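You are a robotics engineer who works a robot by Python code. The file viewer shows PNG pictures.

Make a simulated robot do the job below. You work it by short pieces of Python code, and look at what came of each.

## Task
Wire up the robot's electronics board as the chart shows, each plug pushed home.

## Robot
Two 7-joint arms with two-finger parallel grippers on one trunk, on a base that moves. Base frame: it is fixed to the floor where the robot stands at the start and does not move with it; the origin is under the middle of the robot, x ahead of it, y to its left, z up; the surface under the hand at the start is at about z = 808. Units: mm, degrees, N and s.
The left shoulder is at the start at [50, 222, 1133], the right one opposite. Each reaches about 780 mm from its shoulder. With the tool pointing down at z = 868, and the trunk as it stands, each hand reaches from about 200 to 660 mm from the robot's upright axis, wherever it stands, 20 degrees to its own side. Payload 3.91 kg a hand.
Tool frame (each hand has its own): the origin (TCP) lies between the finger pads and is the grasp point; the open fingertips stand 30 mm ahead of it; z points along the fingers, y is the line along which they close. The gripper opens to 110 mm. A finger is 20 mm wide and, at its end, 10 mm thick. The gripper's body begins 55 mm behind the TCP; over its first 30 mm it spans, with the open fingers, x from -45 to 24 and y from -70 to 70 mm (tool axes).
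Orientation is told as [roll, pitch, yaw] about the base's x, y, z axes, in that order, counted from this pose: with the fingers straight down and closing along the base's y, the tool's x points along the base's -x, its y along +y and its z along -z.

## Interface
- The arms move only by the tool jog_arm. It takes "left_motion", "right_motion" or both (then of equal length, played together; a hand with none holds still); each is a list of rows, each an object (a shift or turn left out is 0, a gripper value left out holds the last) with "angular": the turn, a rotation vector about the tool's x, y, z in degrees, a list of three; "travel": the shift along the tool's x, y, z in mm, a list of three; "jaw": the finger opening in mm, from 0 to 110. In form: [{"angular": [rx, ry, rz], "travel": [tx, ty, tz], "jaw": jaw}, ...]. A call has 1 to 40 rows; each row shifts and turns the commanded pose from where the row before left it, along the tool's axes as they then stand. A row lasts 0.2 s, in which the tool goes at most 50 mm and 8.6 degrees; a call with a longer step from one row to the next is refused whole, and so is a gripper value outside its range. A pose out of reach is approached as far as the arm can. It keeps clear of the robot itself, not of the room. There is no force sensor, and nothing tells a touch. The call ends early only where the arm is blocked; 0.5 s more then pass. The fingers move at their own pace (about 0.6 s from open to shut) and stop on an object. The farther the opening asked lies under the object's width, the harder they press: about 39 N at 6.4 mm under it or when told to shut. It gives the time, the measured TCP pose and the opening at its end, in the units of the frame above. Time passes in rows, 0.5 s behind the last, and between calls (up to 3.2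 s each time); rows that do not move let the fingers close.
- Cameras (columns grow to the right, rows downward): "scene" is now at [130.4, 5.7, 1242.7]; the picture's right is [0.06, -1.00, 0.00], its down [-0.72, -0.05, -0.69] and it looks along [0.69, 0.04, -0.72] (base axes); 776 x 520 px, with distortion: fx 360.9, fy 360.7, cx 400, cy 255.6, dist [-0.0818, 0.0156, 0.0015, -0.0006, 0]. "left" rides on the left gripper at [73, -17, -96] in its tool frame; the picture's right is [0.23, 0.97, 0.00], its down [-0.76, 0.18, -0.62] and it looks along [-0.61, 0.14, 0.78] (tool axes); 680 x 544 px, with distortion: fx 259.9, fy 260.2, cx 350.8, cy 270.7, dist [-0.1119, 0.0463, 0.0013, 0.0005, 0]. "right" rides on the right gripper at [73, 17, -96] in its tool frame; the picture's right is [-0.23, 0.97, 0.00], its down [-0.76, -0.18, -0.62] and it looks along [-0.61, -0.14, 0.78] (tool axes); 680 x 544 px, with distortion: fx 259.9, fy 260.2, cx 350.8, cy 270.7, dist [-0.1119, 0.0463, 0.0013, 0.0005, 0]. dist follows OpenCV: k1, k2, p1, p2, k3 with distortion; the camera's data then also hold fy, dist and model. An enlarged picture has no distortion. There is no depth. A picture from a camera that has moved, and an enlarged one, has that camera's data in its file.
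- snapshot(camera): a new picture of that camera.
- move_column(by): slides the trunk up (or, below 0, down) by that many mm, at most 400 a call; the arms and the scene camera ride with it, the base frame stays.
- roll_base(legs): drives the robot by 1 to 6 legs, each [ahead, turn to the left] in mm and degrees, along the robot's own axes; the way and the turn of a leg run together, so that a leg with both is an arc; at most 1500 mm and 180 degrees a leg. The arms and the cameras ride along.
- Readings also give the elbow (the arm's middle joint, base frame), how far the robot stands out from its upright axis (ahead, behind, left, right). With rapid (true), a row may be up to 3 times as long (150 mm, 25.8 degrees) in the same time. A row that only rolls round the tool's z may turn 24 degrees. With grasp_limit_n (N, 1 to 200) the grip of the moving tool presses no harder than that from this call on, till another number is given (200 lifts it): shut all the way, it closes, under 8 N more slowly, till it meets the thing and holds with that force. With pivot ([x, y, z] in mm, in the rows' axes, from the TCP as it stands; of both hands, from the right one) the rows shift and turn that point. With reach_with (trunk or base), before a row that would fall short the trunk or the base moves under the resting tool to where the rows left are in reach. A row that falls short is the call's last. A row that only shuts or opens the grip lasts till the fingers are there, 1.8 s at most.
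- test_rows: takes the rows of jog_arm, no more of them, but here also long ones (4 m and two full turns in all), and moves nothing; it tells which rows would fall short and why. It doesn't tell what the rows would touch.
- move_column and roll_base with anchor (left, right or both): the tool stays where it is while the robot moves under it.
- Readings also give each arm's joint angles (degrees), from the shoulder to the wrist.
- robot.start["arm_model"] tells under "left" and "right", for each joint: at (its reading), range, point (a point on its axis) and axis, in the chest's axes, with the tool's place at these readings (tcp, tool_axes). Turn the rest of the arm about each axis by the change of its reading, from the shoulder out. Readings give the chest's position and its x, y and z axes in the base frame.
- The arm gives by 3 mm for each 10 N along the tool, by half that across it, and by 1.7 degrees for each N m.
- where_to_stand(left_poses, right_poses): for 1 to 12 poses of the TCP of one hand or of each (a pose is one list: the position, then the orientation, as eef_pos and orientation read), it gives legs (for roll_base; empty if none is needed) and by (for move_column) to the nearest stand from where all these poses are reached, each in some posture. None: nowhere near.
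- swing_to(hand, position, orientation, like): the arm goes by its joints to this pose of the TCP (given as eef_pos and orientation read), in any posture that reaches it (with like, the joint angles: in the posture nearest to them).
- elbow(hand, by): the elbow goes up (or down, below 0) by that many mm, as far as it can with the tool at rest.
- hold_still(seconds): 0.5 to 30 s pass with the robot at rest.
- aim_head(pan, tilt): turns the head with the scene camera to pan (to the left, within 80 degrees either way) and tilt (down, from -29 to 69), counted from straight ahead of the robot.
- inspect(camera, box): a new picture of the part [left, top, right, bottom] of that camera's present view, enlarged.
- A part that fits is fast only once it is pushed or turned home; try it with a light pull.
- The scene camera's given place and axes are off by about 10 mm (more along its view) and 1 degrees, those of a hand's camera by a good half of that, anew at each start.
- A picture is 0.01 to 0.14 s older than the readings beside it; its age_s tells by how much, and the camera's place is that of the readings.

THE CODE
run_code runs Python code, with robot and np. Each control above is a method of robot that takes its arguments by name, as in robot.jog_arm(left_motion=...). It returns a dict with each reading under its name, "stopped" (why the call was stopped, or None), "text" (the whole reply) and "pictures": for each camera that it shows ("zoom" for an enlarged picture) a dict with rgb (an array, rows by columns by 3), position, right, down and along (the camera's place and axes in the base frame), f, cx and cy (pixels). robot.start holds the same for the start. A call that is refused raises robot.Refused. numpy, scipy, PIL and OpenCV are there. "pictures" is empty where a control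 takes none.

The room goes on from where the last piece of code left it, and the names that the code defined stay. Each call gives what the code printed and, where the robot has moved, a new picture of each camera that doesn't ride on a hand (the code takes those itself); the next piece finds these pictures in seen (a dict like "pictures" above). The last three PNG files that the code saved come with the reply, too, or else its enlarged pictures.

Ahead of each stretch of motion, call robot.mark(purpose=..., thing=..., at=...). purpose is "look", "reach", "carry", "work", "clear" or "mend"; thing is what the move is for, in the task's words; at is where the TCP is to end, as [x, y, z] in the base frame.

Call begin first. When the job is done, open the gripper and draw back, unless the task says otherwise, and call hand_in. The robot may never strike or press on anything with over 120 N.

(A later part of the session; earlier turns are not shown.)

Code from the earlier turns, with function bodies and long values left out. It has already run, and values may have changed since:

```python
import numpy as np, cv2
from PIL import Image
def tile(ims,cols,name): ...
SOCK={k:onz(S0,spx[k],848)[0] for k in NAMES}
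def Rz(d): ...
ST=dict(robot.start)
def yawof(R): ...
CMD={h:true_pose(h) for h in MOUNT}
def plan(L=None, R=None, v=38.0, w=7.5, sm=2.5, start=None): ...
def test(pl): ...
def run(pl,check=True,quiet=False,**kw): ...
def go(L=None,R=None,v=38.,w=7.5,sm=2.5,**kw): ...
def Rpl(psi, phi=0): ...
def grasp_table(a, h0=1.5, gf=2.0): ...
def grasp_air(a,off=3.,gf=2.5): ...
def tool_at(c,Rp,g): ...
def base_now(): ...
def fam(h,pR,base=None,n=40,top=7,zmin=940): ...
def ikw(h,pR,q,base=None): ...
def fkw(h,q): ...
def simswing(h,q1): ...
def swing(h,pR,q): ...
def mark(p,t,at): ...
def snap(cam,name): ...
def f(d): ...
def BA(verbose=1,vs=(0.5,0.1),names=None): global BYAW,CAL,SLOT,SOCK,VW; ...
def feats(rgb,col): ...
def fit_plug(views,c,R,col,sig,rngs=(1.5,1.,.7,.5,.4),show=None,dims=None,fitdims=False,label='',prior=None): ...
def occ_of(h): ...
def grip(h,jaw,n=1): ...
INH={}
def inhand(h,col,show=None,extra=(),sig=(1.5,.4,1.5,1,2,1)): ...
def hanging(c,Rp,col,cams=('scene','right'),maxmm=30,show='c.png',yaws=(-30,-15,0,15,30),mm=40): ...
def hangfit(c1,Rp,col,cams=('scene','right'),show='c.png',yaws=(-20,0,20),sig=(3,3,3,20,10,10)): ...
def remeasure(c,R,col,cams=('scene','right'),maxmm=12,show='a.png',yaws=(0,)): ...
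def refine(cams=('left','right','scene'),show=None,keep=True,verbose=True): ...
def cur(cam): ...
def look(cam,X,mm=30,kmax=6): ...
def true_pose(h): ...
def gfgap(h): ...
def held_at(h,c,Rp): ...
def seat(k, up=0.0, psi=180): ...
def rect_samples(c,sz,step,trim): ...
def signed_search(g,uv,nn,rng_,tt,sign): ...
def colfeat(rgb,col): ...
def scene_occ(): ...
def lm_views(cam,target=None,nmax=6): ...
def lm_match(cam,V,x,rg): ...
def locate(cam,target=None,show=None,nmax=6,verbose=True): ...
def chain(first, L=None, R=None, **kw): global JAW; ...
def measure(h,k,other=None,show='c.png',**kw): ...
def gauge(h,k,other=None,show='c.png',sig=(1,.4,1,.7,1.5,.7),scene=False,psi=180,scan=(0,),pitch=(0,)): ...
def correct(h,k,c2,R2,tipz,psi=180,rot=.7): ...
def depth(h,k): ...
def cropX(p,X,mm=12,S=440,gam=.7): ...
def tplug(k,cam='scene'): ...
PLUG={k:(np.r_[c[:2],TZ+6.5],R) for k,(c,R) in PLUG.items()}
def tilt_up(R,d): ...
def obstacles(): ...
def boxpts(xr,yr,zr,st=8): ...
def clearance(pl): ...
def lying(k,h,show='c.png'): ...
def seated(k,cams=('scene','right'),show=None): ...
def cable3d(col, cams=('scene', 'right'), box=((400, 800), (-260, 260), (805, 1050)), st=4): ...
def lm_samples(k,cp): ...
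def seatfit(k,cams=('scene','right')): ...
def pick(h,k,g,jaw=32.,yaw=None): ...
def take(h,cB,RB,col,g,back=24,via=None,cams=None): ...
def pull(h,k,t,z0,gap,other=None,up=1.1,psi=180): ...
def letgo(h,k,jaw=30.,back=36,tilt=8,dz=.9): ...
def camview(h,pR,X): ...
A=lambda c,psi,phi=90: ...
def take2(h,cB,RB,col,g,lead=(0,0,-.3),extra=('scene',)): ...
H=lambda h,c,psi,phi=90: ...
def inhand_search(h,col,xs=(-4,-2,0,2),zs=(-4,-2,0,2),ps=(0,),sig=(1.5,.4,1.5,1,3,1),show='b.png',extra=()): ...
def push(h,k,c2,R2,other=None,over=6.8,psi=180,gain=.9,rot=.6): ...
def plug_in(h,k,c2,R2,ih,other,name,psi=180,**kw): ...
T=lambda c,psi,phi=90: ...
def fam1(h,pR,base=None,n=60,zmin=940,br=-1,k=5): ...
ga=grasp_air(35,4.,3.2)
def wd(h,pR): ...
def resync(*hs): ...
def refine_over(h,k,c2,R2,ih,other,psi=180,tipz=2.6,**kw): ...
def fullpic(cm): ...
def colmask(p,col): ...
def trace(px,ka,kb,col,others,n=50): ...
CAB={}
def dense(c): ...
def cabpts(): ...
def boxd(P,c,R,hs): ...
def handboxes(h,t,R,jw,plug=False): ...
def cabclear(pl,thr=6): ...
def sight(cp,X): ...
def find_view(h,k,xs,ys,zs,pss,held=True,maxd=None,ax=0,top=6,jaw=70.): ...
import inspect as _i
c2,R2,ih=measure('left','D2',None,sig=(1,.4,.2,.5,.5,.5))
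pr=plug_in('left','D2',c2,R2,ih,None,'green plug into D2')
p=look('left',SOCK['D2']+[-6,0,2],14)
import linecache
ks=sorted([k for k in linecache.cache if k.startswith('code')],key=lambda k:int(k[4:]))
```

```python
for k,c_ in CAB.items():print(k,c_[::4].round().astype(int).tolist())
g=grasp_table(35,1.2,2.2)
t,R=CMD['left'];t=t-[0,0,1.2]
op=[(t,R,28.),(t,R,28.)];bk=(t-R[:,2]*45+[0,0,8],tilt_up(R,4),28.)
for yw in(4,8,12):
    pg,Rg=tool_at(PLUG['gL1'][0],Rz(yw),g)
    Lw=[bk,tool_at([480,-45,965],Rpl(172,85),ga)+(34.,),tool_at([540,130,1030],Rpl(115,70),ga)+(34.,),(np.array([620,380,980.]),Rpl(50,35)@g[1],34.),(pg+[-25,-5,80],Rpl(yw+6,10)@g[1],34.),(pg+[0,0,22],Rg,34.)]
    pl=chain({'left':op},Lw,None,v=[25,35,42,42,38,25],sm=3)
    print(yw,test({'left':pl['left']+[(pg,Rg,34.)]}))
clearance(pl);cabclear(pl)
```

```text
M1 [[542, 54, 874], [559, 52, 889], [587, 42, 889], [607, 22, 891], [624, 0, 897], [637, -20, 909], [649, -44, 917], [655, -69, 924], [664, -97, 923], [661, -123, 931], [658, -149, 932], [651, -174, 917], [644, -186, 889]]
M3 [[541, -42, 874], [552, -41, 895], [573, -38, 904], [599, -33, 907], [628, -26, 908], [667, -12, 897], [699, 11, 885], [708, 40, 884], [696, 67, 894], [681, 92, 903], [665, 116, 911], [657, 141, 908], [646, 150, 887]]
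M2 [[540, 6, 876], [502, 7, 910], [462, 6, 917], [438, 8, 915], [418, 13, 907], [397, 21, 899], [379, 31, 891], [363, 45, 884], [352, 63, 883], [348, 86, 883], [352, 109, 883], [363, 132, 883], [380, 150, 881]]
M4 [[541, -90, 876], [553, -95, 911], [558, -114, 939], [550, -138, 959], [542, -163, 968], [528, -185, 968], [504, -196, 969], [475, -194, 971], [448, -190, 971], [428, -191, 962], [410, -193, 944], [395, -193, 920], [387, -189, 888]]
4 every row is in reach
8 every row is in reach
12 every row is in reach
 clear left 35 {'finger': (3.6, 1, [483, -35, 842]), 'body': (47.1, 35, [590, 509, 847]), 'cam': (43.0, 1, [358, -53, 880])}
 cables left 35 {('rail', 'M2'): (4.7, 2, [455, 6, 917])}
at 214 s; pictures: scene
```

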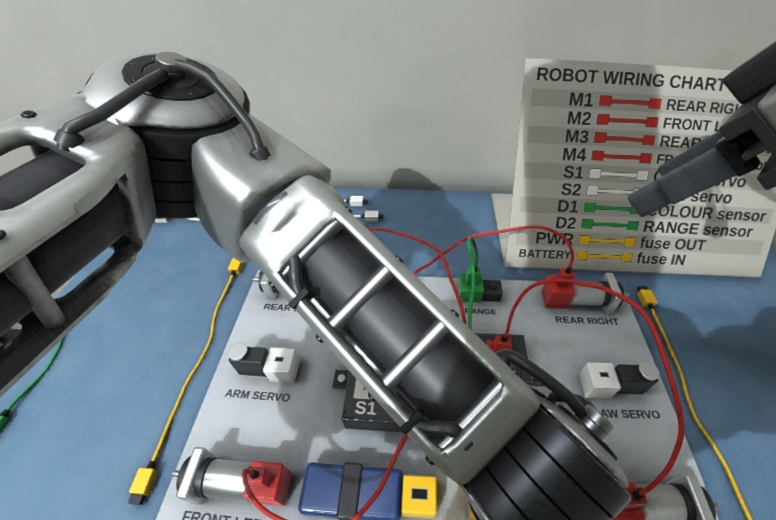

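```python
def arch(ka,kb,L,n=50):
    a,b=SOCK[ka]+[0,0,33],SOCK[kb]+[0,0,33];s=np.linspace(0,np.pi,n);best=None
    for hgt in np.arange(20,220,2.):
        P=a+(b-a)*((1-np.cos(s))/2)[:,None]+np.outer(np.sin(s),[0,0,hgt]);e=abs(np.linalg.norm(np.diff(P,axis=0),axis=1).sum()-L)
        if best is None or e<best[0]:best=(e,P)
    return best[1]
CAB['D2']=arch('D2','RNG',263);print(CAB['D2'][:,2].max())
op,bk=letgo('left','D2',jaw=28.,dz=1.2,back=45,tilt=4)
pg,Rg=tool_at(PLUG['gL1'][0],Rz(3),g)
Lw=[(bk[0]+[0,0,4],)+bk[1:],tool_at([470,-42,968],Rpl(172,85),ga)+(34.,),tool_at([535,130,1030],Rpl(115,70),ga)+(34.,),(np.array([620,380,980.]),Rpl(50,35)@g[1],34.),(pg+[-25,-5,80],Rpl(9,10)@g[1],34.),(pg+[0,0,22],Rg,34.)]
pl=chain({'left':op},Lw,None,v=[25,35,42,42,38,25],sm=3);cabclear(pl)
print(test({'left':pl['left']+[(pg,Rg,34.)]}))
mark('reach','green lead for D1 - colour sensor',pg);run(pl);snap('right','a.png');snap('left','b.png');c,Rp=lying('gL1','left')
```

```text
958.3972837675493
 cables left 36 {('rail', 'M2'): (4.7, 2, [455, 6, 917])}
every row is in reach
rows 36 t 221.1 chest z 1130.2
 left: cmd [696.74 512.78 849.1 ] err [-2.48 -0.66  2.33] rot [ 0.2  -0.06  0.11] eef-err [-2.14 -0.28  1.7 ] gap 33.5 q [  65   82  -94   87   36  -10 -123] elb [ 287  515 1100]
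  gL1 [718.47 511.46 807.  ] shift [ 1.24 -2.4  -0.  ] yaw -0.2 inl 0.85
at 221 s; pictures: scene, a.png, b.png, c.png
```

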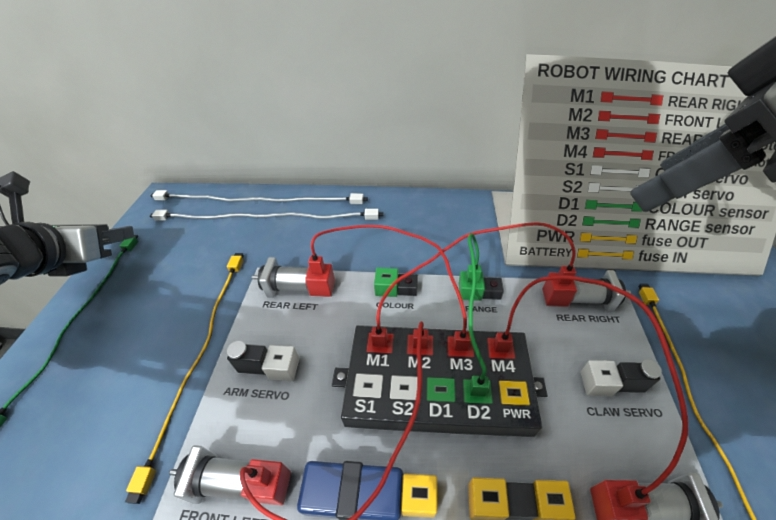

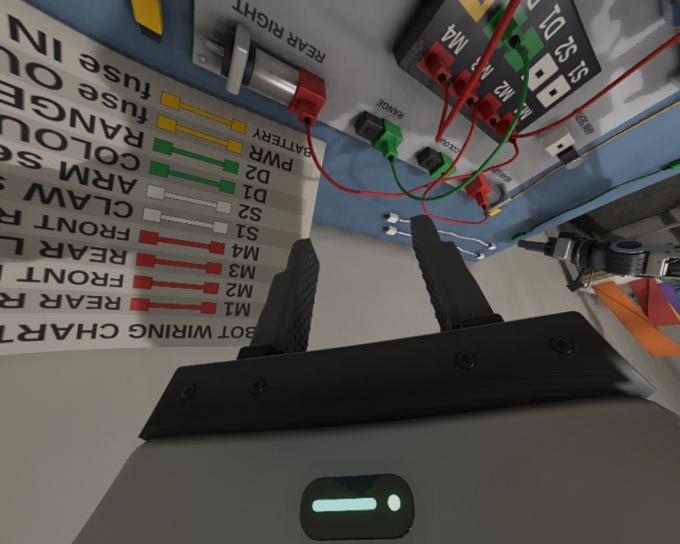

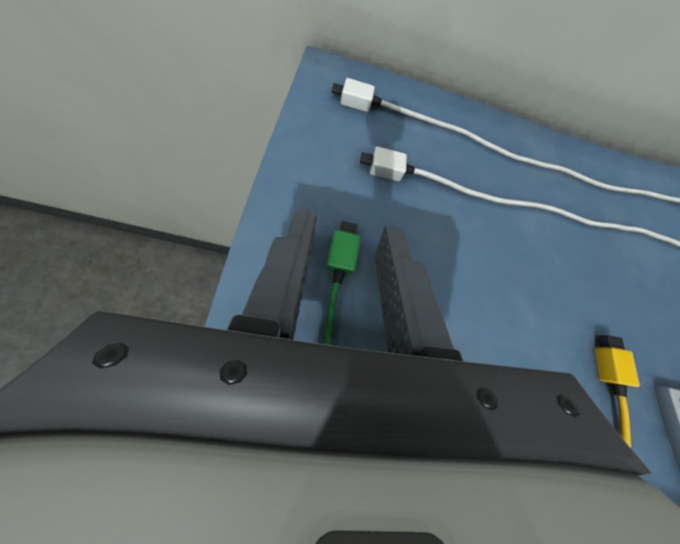

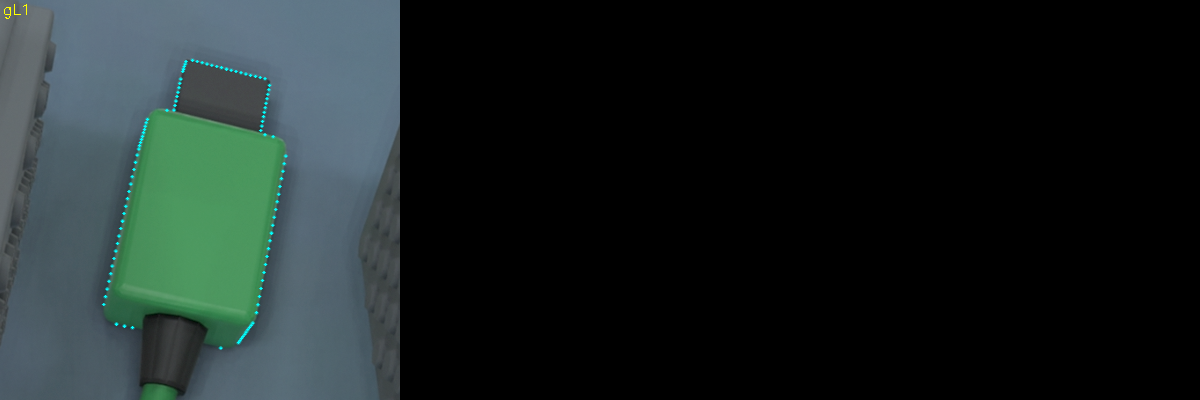

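```python
locate('scene',verbose=False);locate('right',verbose=False)
ims=[]
for k in['D2','RNG','M3','M4']:ims+=seatfit(k)
tile(ims,4,'a.png')
CAB['D2']=trace([(480,365),(474,340),(471,305),(473,270),(476,248),(472,236),(470,245)],'D2','RNG','g',['right'])
CAB['M1']=trace([(380,310),(392,288),(420,265),(448,246),(480,232),(520,224),(555,227),(572,243)],'M1','RR','r',['right'])
CAB['M3']=trace([(460,305),(452,275),(442,250),(420,234),(385,227),(345,228),(318,234)],'M3','RL','r',['right'])
CAB['M4']=trace([(511,312),(525,293),(560,279),(610,281),(650,305),(674,355),(686,420),(678,463),(658,486)],'M4','FR','r',['right'])
```

```text
D2 offset from flush [ 0.08  0.27 -0.57] sd [0.37 0.09 0.07] inl 0.59
  RNG offset from flush [ 0.36  0.19 -0.65] sd [0.18 0.07 0.09] inl 0.79
  M3 offset from flush [ 0.12  0.32 -0.17] sd [0.22 0.06 0.05] inl 0.77
  M4 offset from flush [ 0.32  0.42 -0.33] sd [0.18 0.07 0.05] inl 0.78
D2 RNG length 261
[[487, -58, 873], [491, -53, 893], [498, -48, 907], [508, -45, 916], [518, -42, 925], [530, -42, 932], [542, -41, 938], [555, -42, 944], [569, -45, 949], [585, -48, 952], [621, -49, 939], [652, -54, 894], [649, -61, 872]]
M1 RR length 348
[[542, 54, 874], [557, 51, 891], [583, 40, 892], [607, 22, 891], [630, 1, 890], [645, -22, 898], [655, -46, 907], [662, -71, 914], [669, -99, 917], [666, -124, 925], [659, -149, 929], [651, -173, 916], [644, -185, 889]]
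M3 RL length 370
[[542, -42, 873], [553, -38, 891], [571, -33, 901], [589, -27, 912], [585, -17, 945], [585, -3, 967], [597, 15, 967], [622, 37, 949], [650, 62, 925], [670, 91, 905], [680, 121, 892], [671, 145, 892], [645, 149, 887]]
M4 FR length 351
[[542, -90, 875], [552, -94, 912], [554, -112, 943], [545, -133, 966], [529, -152, 983], [509, -166, 993], [487, -175, 994], [469, -186, 981], [451, -195, 965], [433, -201, 949], [414, -202, 932], [398, -201, 909], [387, -190, 885]]
at 221 s; pictures: a.png
```

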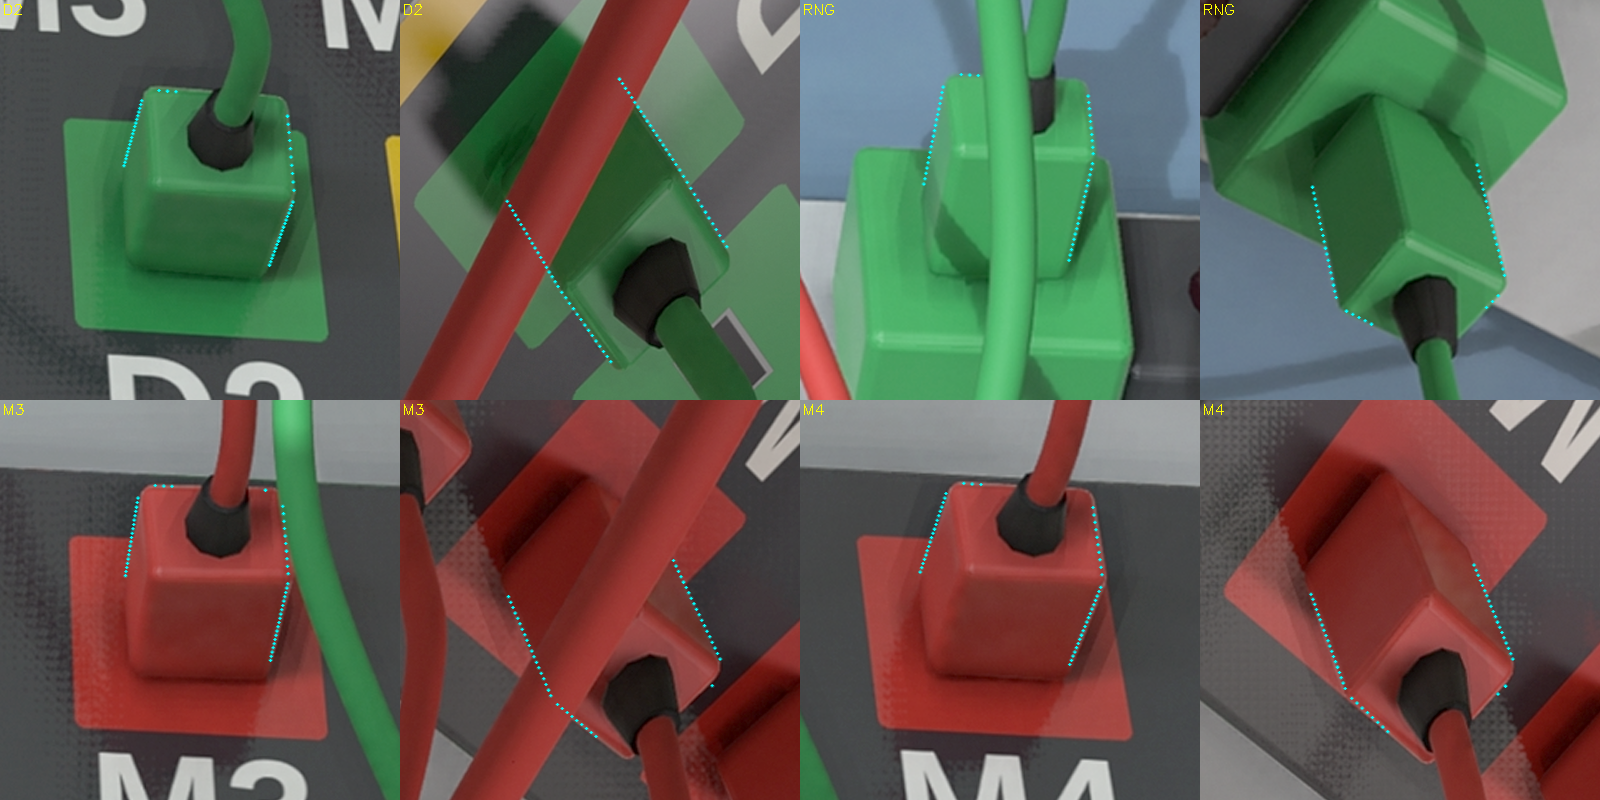

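```python
src=_i.getsource(trace).replace("def trace(px,ka,kb,col,others,n=50):","def trace(px,ka,kb,col,others,n=50,zmax=1040):").replace("np.arange(835,1040,2.)","np.arange(835,zmax,2.)");exec(src)
CAB['M3']=trace([(460,305),(452,275),(442,250),(420,234),(385,227),(345,228),(318,234)],'M3','RL','r',['right'],zmax=922)
for k in['w10','w20']:
    try:
        o=lying(k,'left','b.png');print(k,PLUG[k][0])
    except Exception as e:print(k,e)
pick('left','gL1',g,yaw=2.5)
```

```text
M3 RL length 344
[[542, -42, 873], [553, -38, 891], [571, -33, 901], [593, -27, 907], [622, -21, 906], [653, -7, 900], [672, 16, 896], [676, 41, 899], [668, 65, 909], [674, 92, 901], [678, 120, 894], [671, 145, 892], [645, 149, 887]]
  w10 [855.69 526.01 807.  ] shift [ 0.07 -4.74  0.  ] yaw 90.3 inl 0.98
w10 [855.63 530.75 807.  ]
  w20 [795.15 492.1  807.  ] shift [ 1.17 -2.62 -0.  ] yaw 92.6 inl 0.95
w20 [793.98 494.72 807.  ]
  gL1 [718.47 511.46 807.  ] shift [ 1.24 -2.39 -0.  ] yaw -0.2 inl 0.83
 clear left 7 {'finger': (2.1, 7, [718, 531, 802]), 'body': (24.1, 7, [594, 529, 824]), 'cam': (121.1, 4, [643, 540, 921])}
rows 7 t 223.1 chest z 1130.2
 left: cmd [700.46 511.23 826.1 ] err [-2.41  0.52  1.4 ] rot [0.22 0.12 0.43] eef-err [-2.36 -0.43  2.8 ] gap 15.8 q [  58   79  -89   84   27   -8 -116] elb [ 297  507 1091]
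  in hand [-5.08 -0.27 28.11] planned [-4.7   0.   28.33] 0.75
  gf (np.float64(1.8), np.float64(11.27))
at 223 s; pictures: scene, b.png, c.png
```

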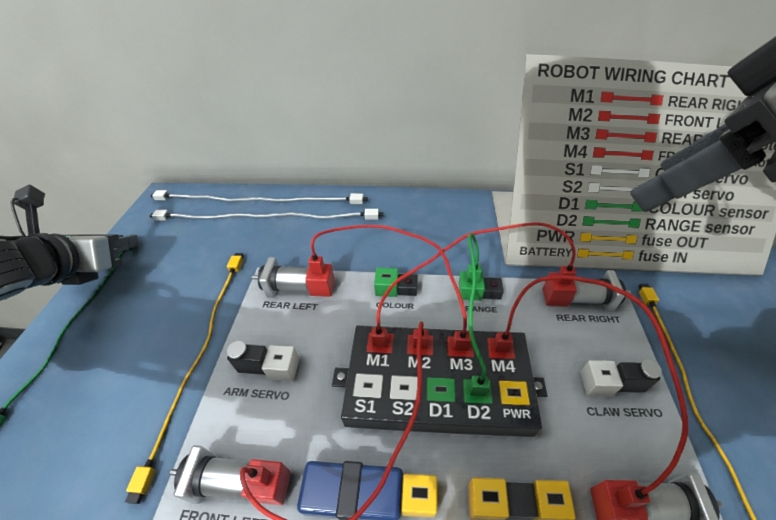

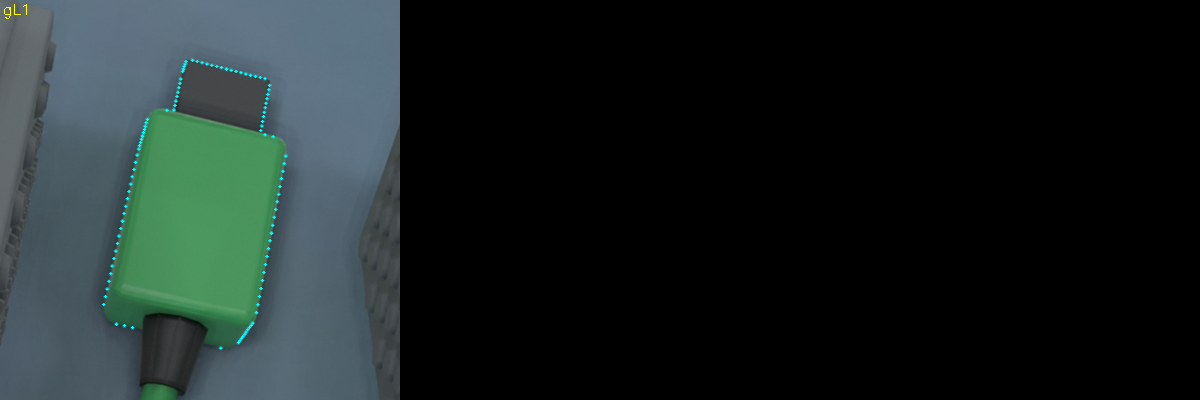

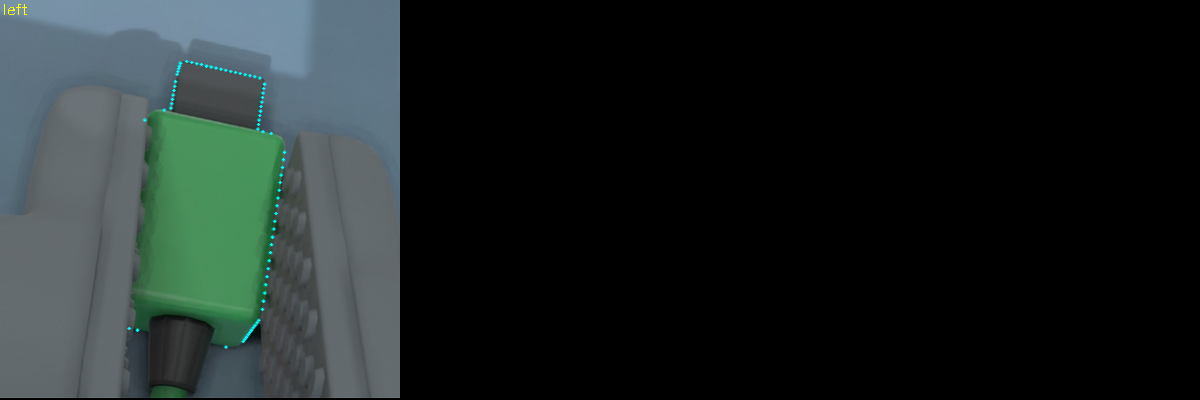

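```python
INH['right']=(-ga[1].T@ga[0],ga[1].T)
find_view('right','COL',range(520,720,20),range(-130,0,15),(945,965,985,1005),range(210,320,15),maxd=200,top=10)
for ph,ps,fin in((10,-35,[575,15,1280]),(10,-45,[590,5,1280]),(10,-55,[590,0,1280])):
    Lw=[H('left',[710,511,840],3,0),H('left',[632,510,970],8,20),H('left',[580,500,1100],10,30),H('left',[565,440,1235],5,25),H('left',[570,220,1290],ps+15,ph),H('left',fin,ps,ph)]
    Rw=[None,None,None,None,tool_at([590,-70,1045],Rpl(300,88),ga)+(50.,)]
    pl=plan(Lw,Rw,v=[18,38,35,35,32,28],sm=4);print(ps,test(pl))
clearance(pl);cabclear(pl)
```

```text
([700, -115, 945], 315, 30, 'elev 27 az 117 dist 345', array([306., 227.]))
   ([600, -115, 945], 285, 16, 'elev 28 az 86 dist 342', array([299., 226.]))
   ([620, -115, 945], 240, 18, 'elev 28 az 70 dist 338', array([420., 204.]))
   ([700, -100, 945], 285, 27, 'elev 28 az 105 dist 337', array([378., 214.]))
   ([600, -100, 945], 270, 16, 'elev 28 az 79 dist 334', array([332., 220.]))
   ([700, -100, 945], 315, 29, 'elev 28 az 118 dist 333', array([311., 222.]))
   ([600, -100, 945], 240, 18, 'elev 29 az 65 dist 332', array([399., 207.]))
   ([640, -115, 945], 240, 17, 'elev 29 az 74 dist 332', array([435., 197.]))
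   ([620, -100, 945], 255, 16, 'elev 29 az 76 dist 330', array([381., 211.]))
   ([600, -100, 945], 285, 14, 'elev 29 az 85 dist 328', array([298., 220.]))
-35 every row is in reach
-45 every row is in reach
-55 every row is in reach
 clear left 37 {'finger': (4.4, 1, [719, 493, 804]), 'body': (26.4, 1, [596, 484, 826]), 'cam': (123.5, 1, [643, 540, 923])}
 clear right 37 {'finger': (133.3, 29, [649, -91, 1103]), 'body': (114.8, 29, [668, -92, 1108]), 'cam': (102.3, 37, [675, -214, 1090])}
 cables left 37 {}
 cables right 37 {}
at 223 s; pictures: scene
```

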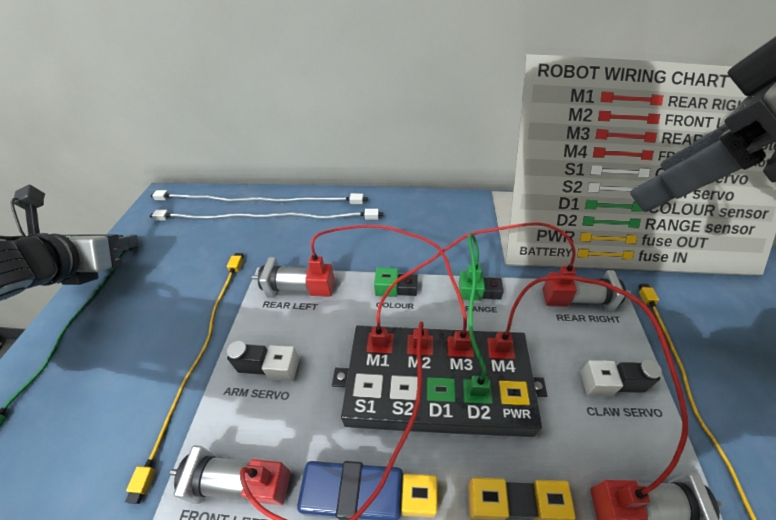

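```python
ph,ps,fin=10,-35,[575,8,1280]
Lw=[H('left',[710,511,840],3,0),H('left',[632,510,970],8,20),H('left',[580,500,1100],10,30),H('left',[565,440,1235],5,25),H('left',[570,220,1290],ps+15,ph),H('left',fin,ps,ph)]
Rw=[None,None,None,None,tool_at([590,-70,1045],Rpl(303,88),ga)+(50.,)]
pl=plan(Lw,Rw,v=[18,38,35,35,32,28],sm=4)
mark('carry','green lead for D1 - colour sensor',Lw[-1][0]);run(pl);snap('right','a.png');
```

```text
rows 37 t 230.8 chest z 1133.5
 left: cmd [ 561.25   16.74 1303.46] err [ 0.5  -1.12  1.33] rot [-0.04  0.17  0.32] eef-err [-1.35 -2.44  0.84] gap 15.8 q [ 126   27  -67  102   98  -89 -130] elb [ 444  341 1300]
 right: cmd [ 596.68  -80.28 1066.95] err [0.11 0.64 0.83] rot [-0.09 -0.11 -0.09] eef-err [-0.28 -1.32  1.45] gap 51.2 q [ 110   37 -100   92  137  -80  -72] elb [ 465 -386 1213]
at 231 s; pictures: scene, a.png
```

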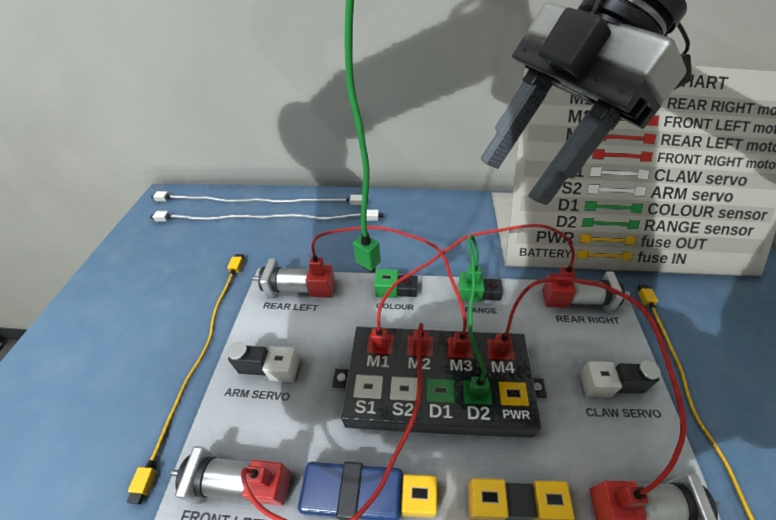

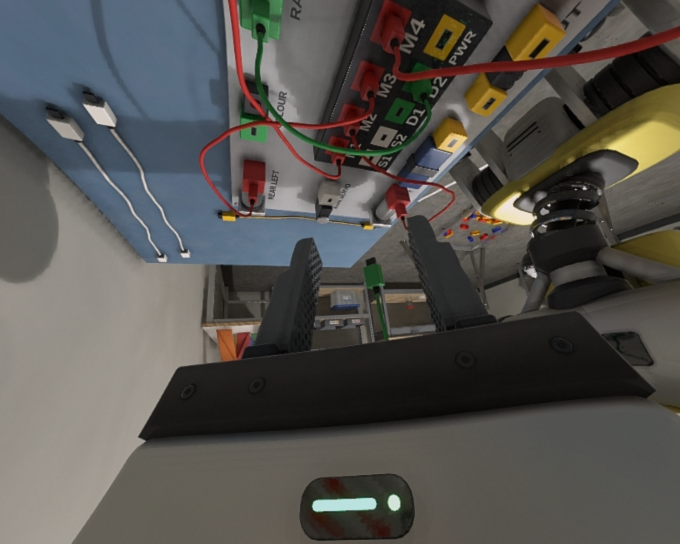

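```python
locate('scene',verbose=False);locate('right',verbose=False);snap('scene','a.png');snap('right','b.png')
cB,RB=remeasure(np.array([525,45,1012.]),Rpl(325,90),'g',cams=('scene','right'),maxmm=30,show='c.png',yaws=(-15,0,15))
CAB['D2']=trace([(480,365),(474,340),(471,305),(473,270),(476,248),(472,236),(470,245)],'D2','RNG','g',['right'],zmax=975)
CAB['M1']=trace([(380,310),(392,288),(420,265),(448,246),(480,232),(520,224),(555,227),(572,243)],'M1','RR','r',['right'],zmax=945)
CAB['M3']=trace([(460,305),(452,275),(442,250),(420,234),(385,227),(345,228),(318,234)],'M3','RL','r',['right'],zmax=930)
```

```text
blob [ 517.69   52.14 1020.85] [0.08 0.08] [0.85, 0.91]
 plug [ 517.88   52.13 1021.1 ] nose [ 0.04 -0.   -1.  ] top-face yaw -37.4 inl 0.84 sd [0.05 0.04 0.03 0.55 0.17 0.17]
D2 RNG length 260
[[487, -58, 874], [490, -53, 896], [499, -49, 907], [509, -45, 915], [519, -43, 925], [530, -42, 933], [544, -42, 938], [557, -43, 944], [571, -45, 950], [587, -48, 954], [622, -49, 941], [647, -53, 900], [648, -61, 874]]
M1 RR length 342
[[542, 54, 874], [557, 51, 891], [583, 41, 894], [600, 22, 901], [615, 2, 909], [629, -20, 916], [648, -45, 916], [660, -71, 919], [662, -97, 926], [667, -125, 927], [666, -153, 925], [657, -177, 912], [645, -187, 887]]
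M3 RL length 342
[[542, -42, 873], [553, -38, 891], [572, -34, 901], [595, -28, 906], [625, -21, 905], [654, -7, 901], [676, 16, 895], [693, 43, 887], [699, 71, 883], [692, 97, 887], [675, 121, 899], [662, 143, 901], [645, 150, 887]]
at 231 s; pictures: a.png, b.png, c.png
```

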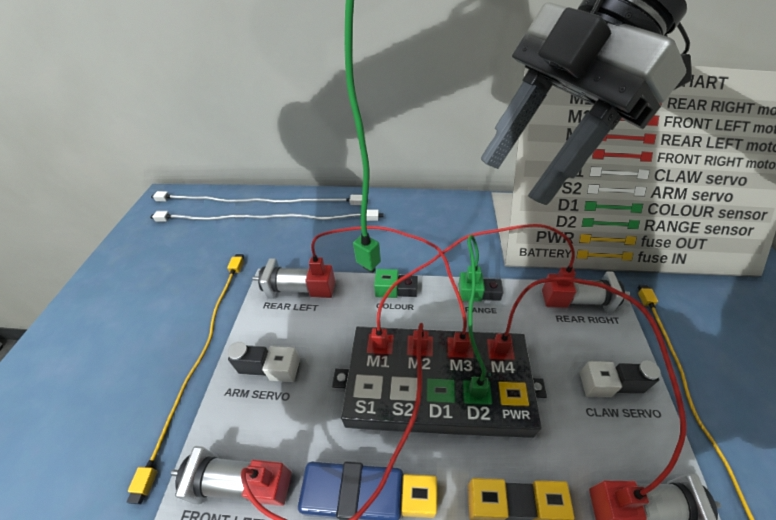

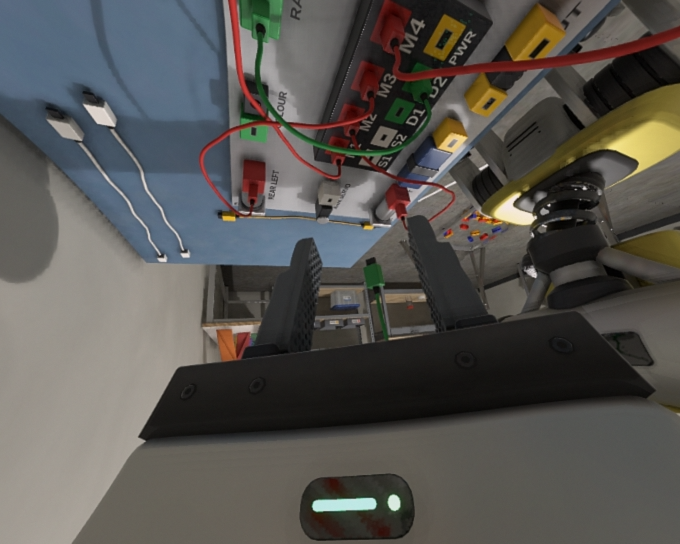

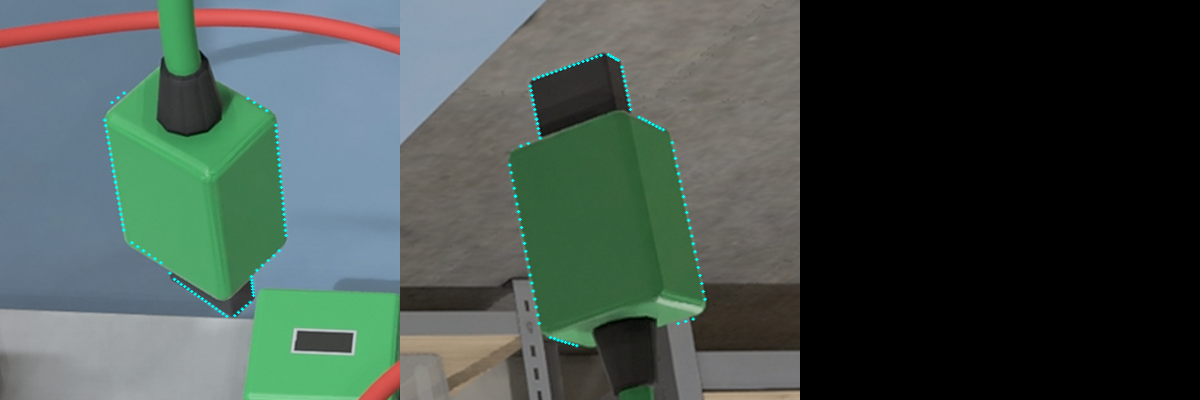

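```python
mark('reach','other plug of the green lead',tool_at(cB,RB,ga)[0])
cB,RB=take('right',cB,RB,'g',ga,back=22)
take2('right',cB,RB,'g',ga,lead=(0,0,-.2))
```

```text
clear right 7 {'finger': (136.0, 1, [647, -82, 1103]), 'body': (117.9, 1, [667, -81, 1107]), 'cam': (95.1, 1, [682, -203, 1090])}
rows 7 t 232.5 chest z 1133.3
 right: cmd [ 544.78   30.97 1052.65] err [-0.84  0.55 -0.09] rot [-0.22 -0.19 -0.52] eef-err [ 0.22 -2.37  0.25] gap 43.4 q [107  19 -97  90 137 -79 -76] elb [ 508 -298 1212]
 blob [ 517.18   51.26 1021.  ] [0.02 0.02] [0.86, 0.92]
 plug [ 517.01   51.13 1021.3 ] nose [ 0.05 -0.   -1.  ] top-face yaw -34.8 inl 0.76 sd [0.04 0.02 0.04 0.29 0.17 0.11]
rows 7 t 234.5 chest z 1133.3
 right: cmd [ 526.73   45.35 1042.62] err [-0.13 -1.4  -0.15] rot [-0.07  0.01 -0.36] eef-err [-0.03 -1.05  0.08] gap 15.7 q [106  17 -96  92 136 -77 -76] elb [ 511 -288 1205]
  expected [ 1.82  0.31 25.51]
  in hand [ 1.88 -0.16 25.15] 0.72 gf (np.float64(3.34), np.float64(3.8))
at 235 s; pictures: scene, a.png, b.png
```

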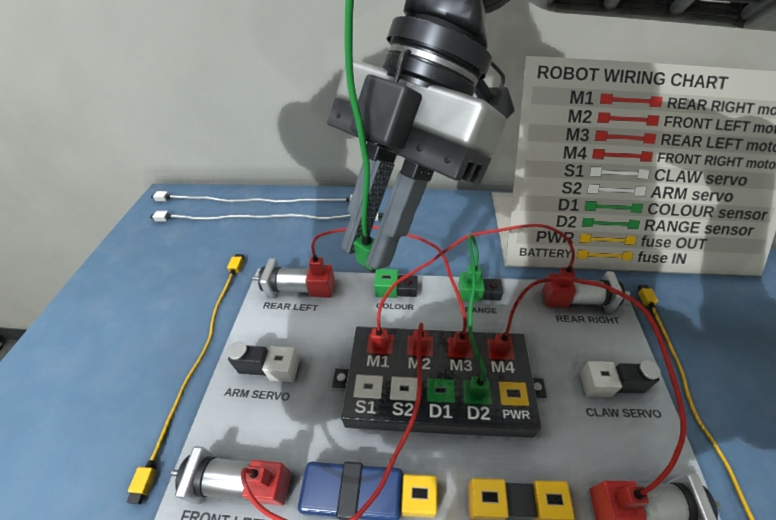

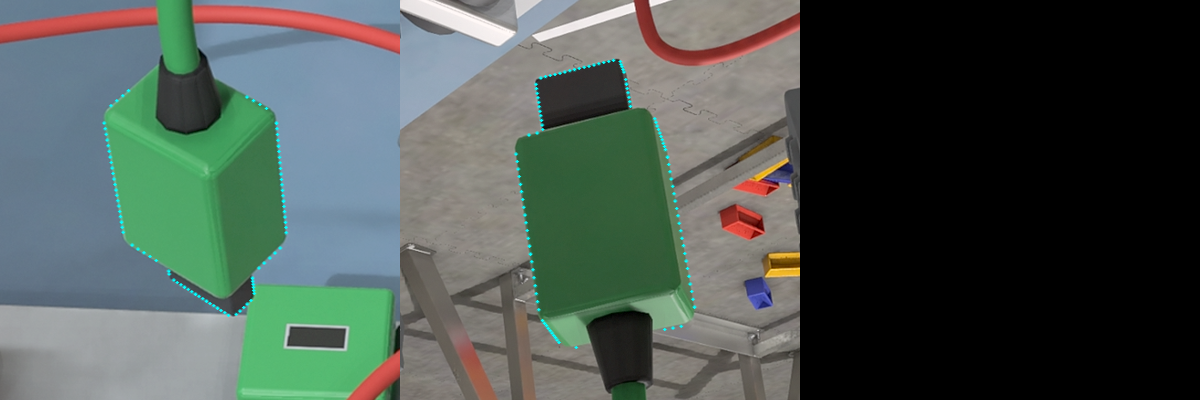

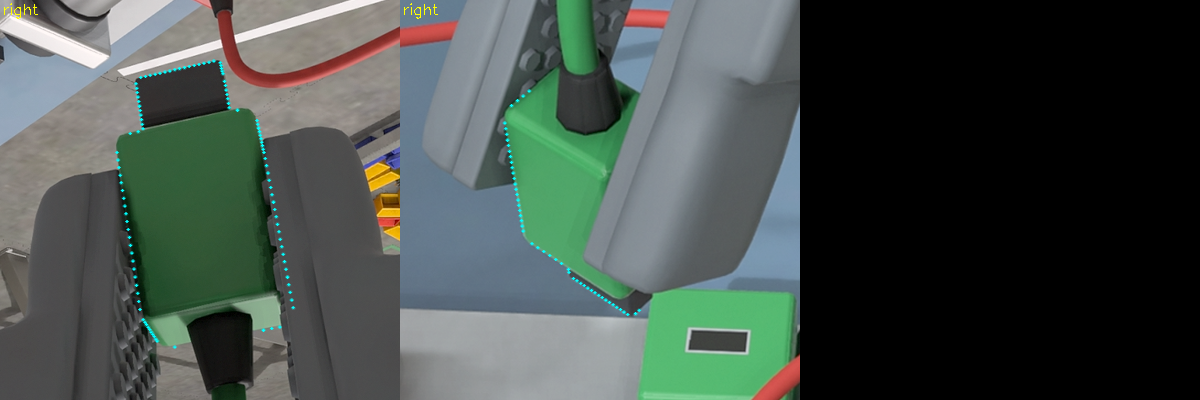

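```python
Lw=[H('left',[595,55,1185],20,45),H('left',[605,75,1065],95,80),H('left',[605,64,968],174,90),H('left',SOCK['COL']+[-12,0,55],180),held_at('left',*seat('COL',12.8))]
Rw=[H('right',[535,-5,1015],310),H('right',[565,-78,1000],292),H('right',[590,-98,968],280),H('right',[598,-100,952],277)]
pl=plan(Lw,Rw,v=[36,38,36,25,12],sm=2.5);clearance(pl);cabclear(pl,12);print(test(pl))
pl2={'left':[held_at('left',*seat('COL',0))+(17,)]};cabclear(pl2);clearance(pl2)
cv=camview('right',Rw[-1],SOCK['COL']+[0,0,8]);print(cv,sight(cv[-1],SOCK['COL']+[0,0,8]))
```

```text
clear left 39 {'finger': (15.7, 39, [635, 69, 852]), 'body': (56.9, 39, [584, 57, 913]), 'cam': (29.9, 39, [514, 46, 892])}
 clear right 39 {'finger': (81.5, 39, [580, -106, 945]), 'body': (94.2, 39, [662, -147, 1004]), 'cam': (113.4, 37, [622, -239, 982])}
 cables left 39 {('finger', 'M1'): (7.1, 39, [594, 30, 898]), ('cam', 'M2'): (5.0, 37, [486, 7, 915])}
 cables right 39 {}
every row is in reach
 cables left 1 {('finger', 'M1'): (2.0, 1, [591, 33, 897]), ('rail', 'M1'): (4.1, 1, [585, 39, 894])}
 clear left 1 {'finger': (2.9, 1, [635, 69, 839]), 'body': (48.6, 1, [584, 57, 900]), 'cam': (22.1, 1, [519, 18, 883])}
('uv', array([313., 218.]), 'blocked', False, 'elev 29 az 82 dist 334', 'cam', array([ 604., -233., 1006.])) 19.420808606763064
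at 235 s; pictures: scene
```

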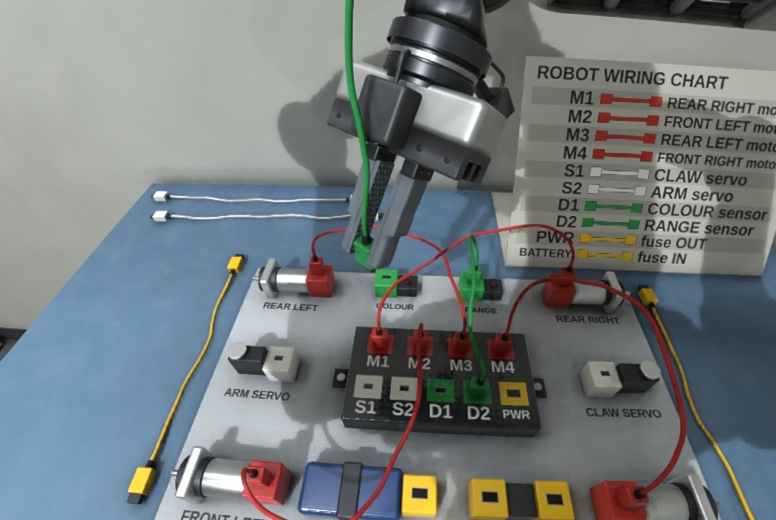

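```python
mark('carry','green plug to the colour sensor',Lw[-1][0]);run(pl)
c2,R2,ih=measure('left','COL','right',scan=(-4,-2,0,2),sig=(1.5,.7,1.5,1.,3,1.));snap('right','a.png');snap('left','b.png');
```

```text
rows 39 t 242.6 chest z 1130.6
 left: cmd [626.02  56.48 881.28] err [-0.8   1.88  1.64] rot [ 0.19  0.22 -0.11] eef-err [-1.12  1.72  1.32] gap 15.8 q [  99   23 -118  117   49  -70  108] elb [ 509  321 1163]
 right: cmd [ 599.73 -112.96  973.57] err [-0.21 -0.66  0.84] rot [-0.11  0.03  0.02] eef-err [-0.13 -1.64 -0.17] gap 15.7 q [ 105   50 -109  106  126  -57  -55] elb [ 431 -442 1178]
 COL: tip-socket [-1.04  2.29  4.72] tilt [-0.04  1.17 -0.44] gap under body 13.61 | moved in hand [ 0.19 -0.04  0.12] sd [0.07 0.1  0.08 0.64 0.26 0.3 ] inl 0.61 n 80
  in hand [-4.87 -0.22 28.2 ] err [-0.43  2.21  1.08]
at 243 s; pictures: scene, c.png, a.png, b.png
```

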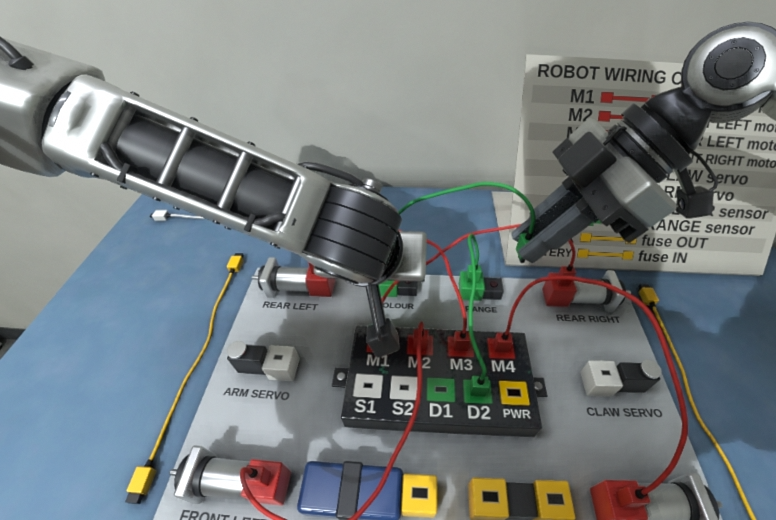

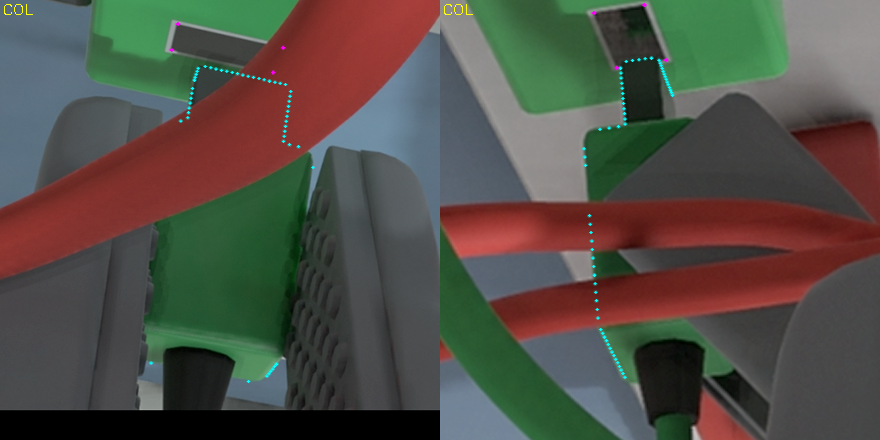

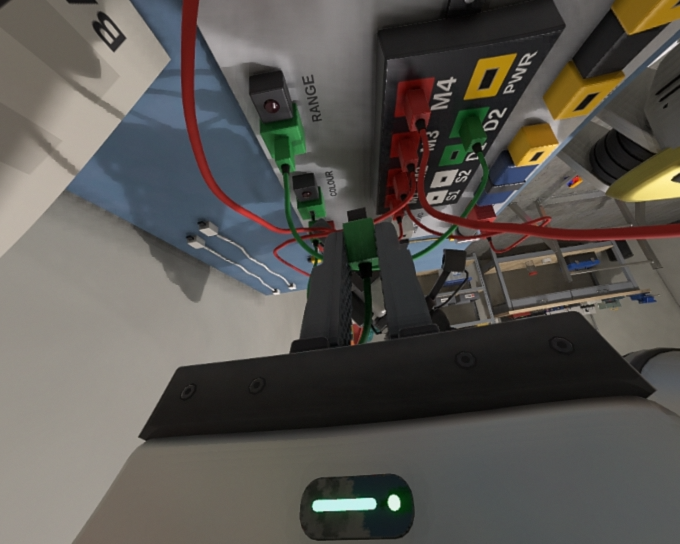

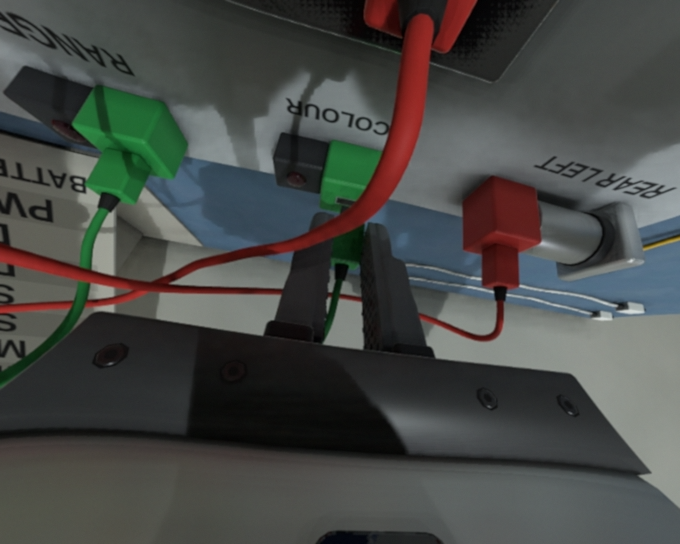

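```python
c2,R2,ih=refine_over('left','COL',c2,R2,ih,'right',sig=(.7,.4,.5,.5,1,.5))
tip=c2+R2[:,0]*20.9-SOCK['COL']
import shutil;shutil.copy('c.png','a.png')
if np.linalg.norm(tip[:2])<1.0:pr_=plug_in('left','COL',c2,R2,ih,'right','green plug into the colour sensor')
```

```text
COL: tip-socket [-0.17 -0.06  2.7 ] tilt [-0.06  0.43 -0.08] gap under body 11.60 | moved in hand [ 0.1  -0.01  0.01] sd [0.05 0.08 0.08 0.42 0.25 0.24] inl 0.78 n 104
  in hand [-4.8  -0.21 28.27] err [-0.54  2.08  1.26]
  gf (np.float64(1.86), np.float64(10.92))
  entered [-0.05 -0.15 -3.83]
  pressed: tip [-0.05 -0.13 -9.26] gap -0.36 err [-2.38  1.88  8.17]
  pulled: tip [-0.13 -0.12 -9.23] gap -0.33 (was -0.36)
 COL: tip-socket [-0.18 -0.55 -9.15] tilt [-0.6   0.5  -0.19] gap under body -0.26 | moved in hand [-0.06  0.21 -0.03] sd [0.18 0.09 0.12 0.58 0.65 0.47] inl 0.83 n 36
  in hand [-4.86 -0.42 28.23] err [-0.58  1.94 -0.11]
  moved by pull 0.03
at 247 s; pictures: scene, a.png, c.png
```

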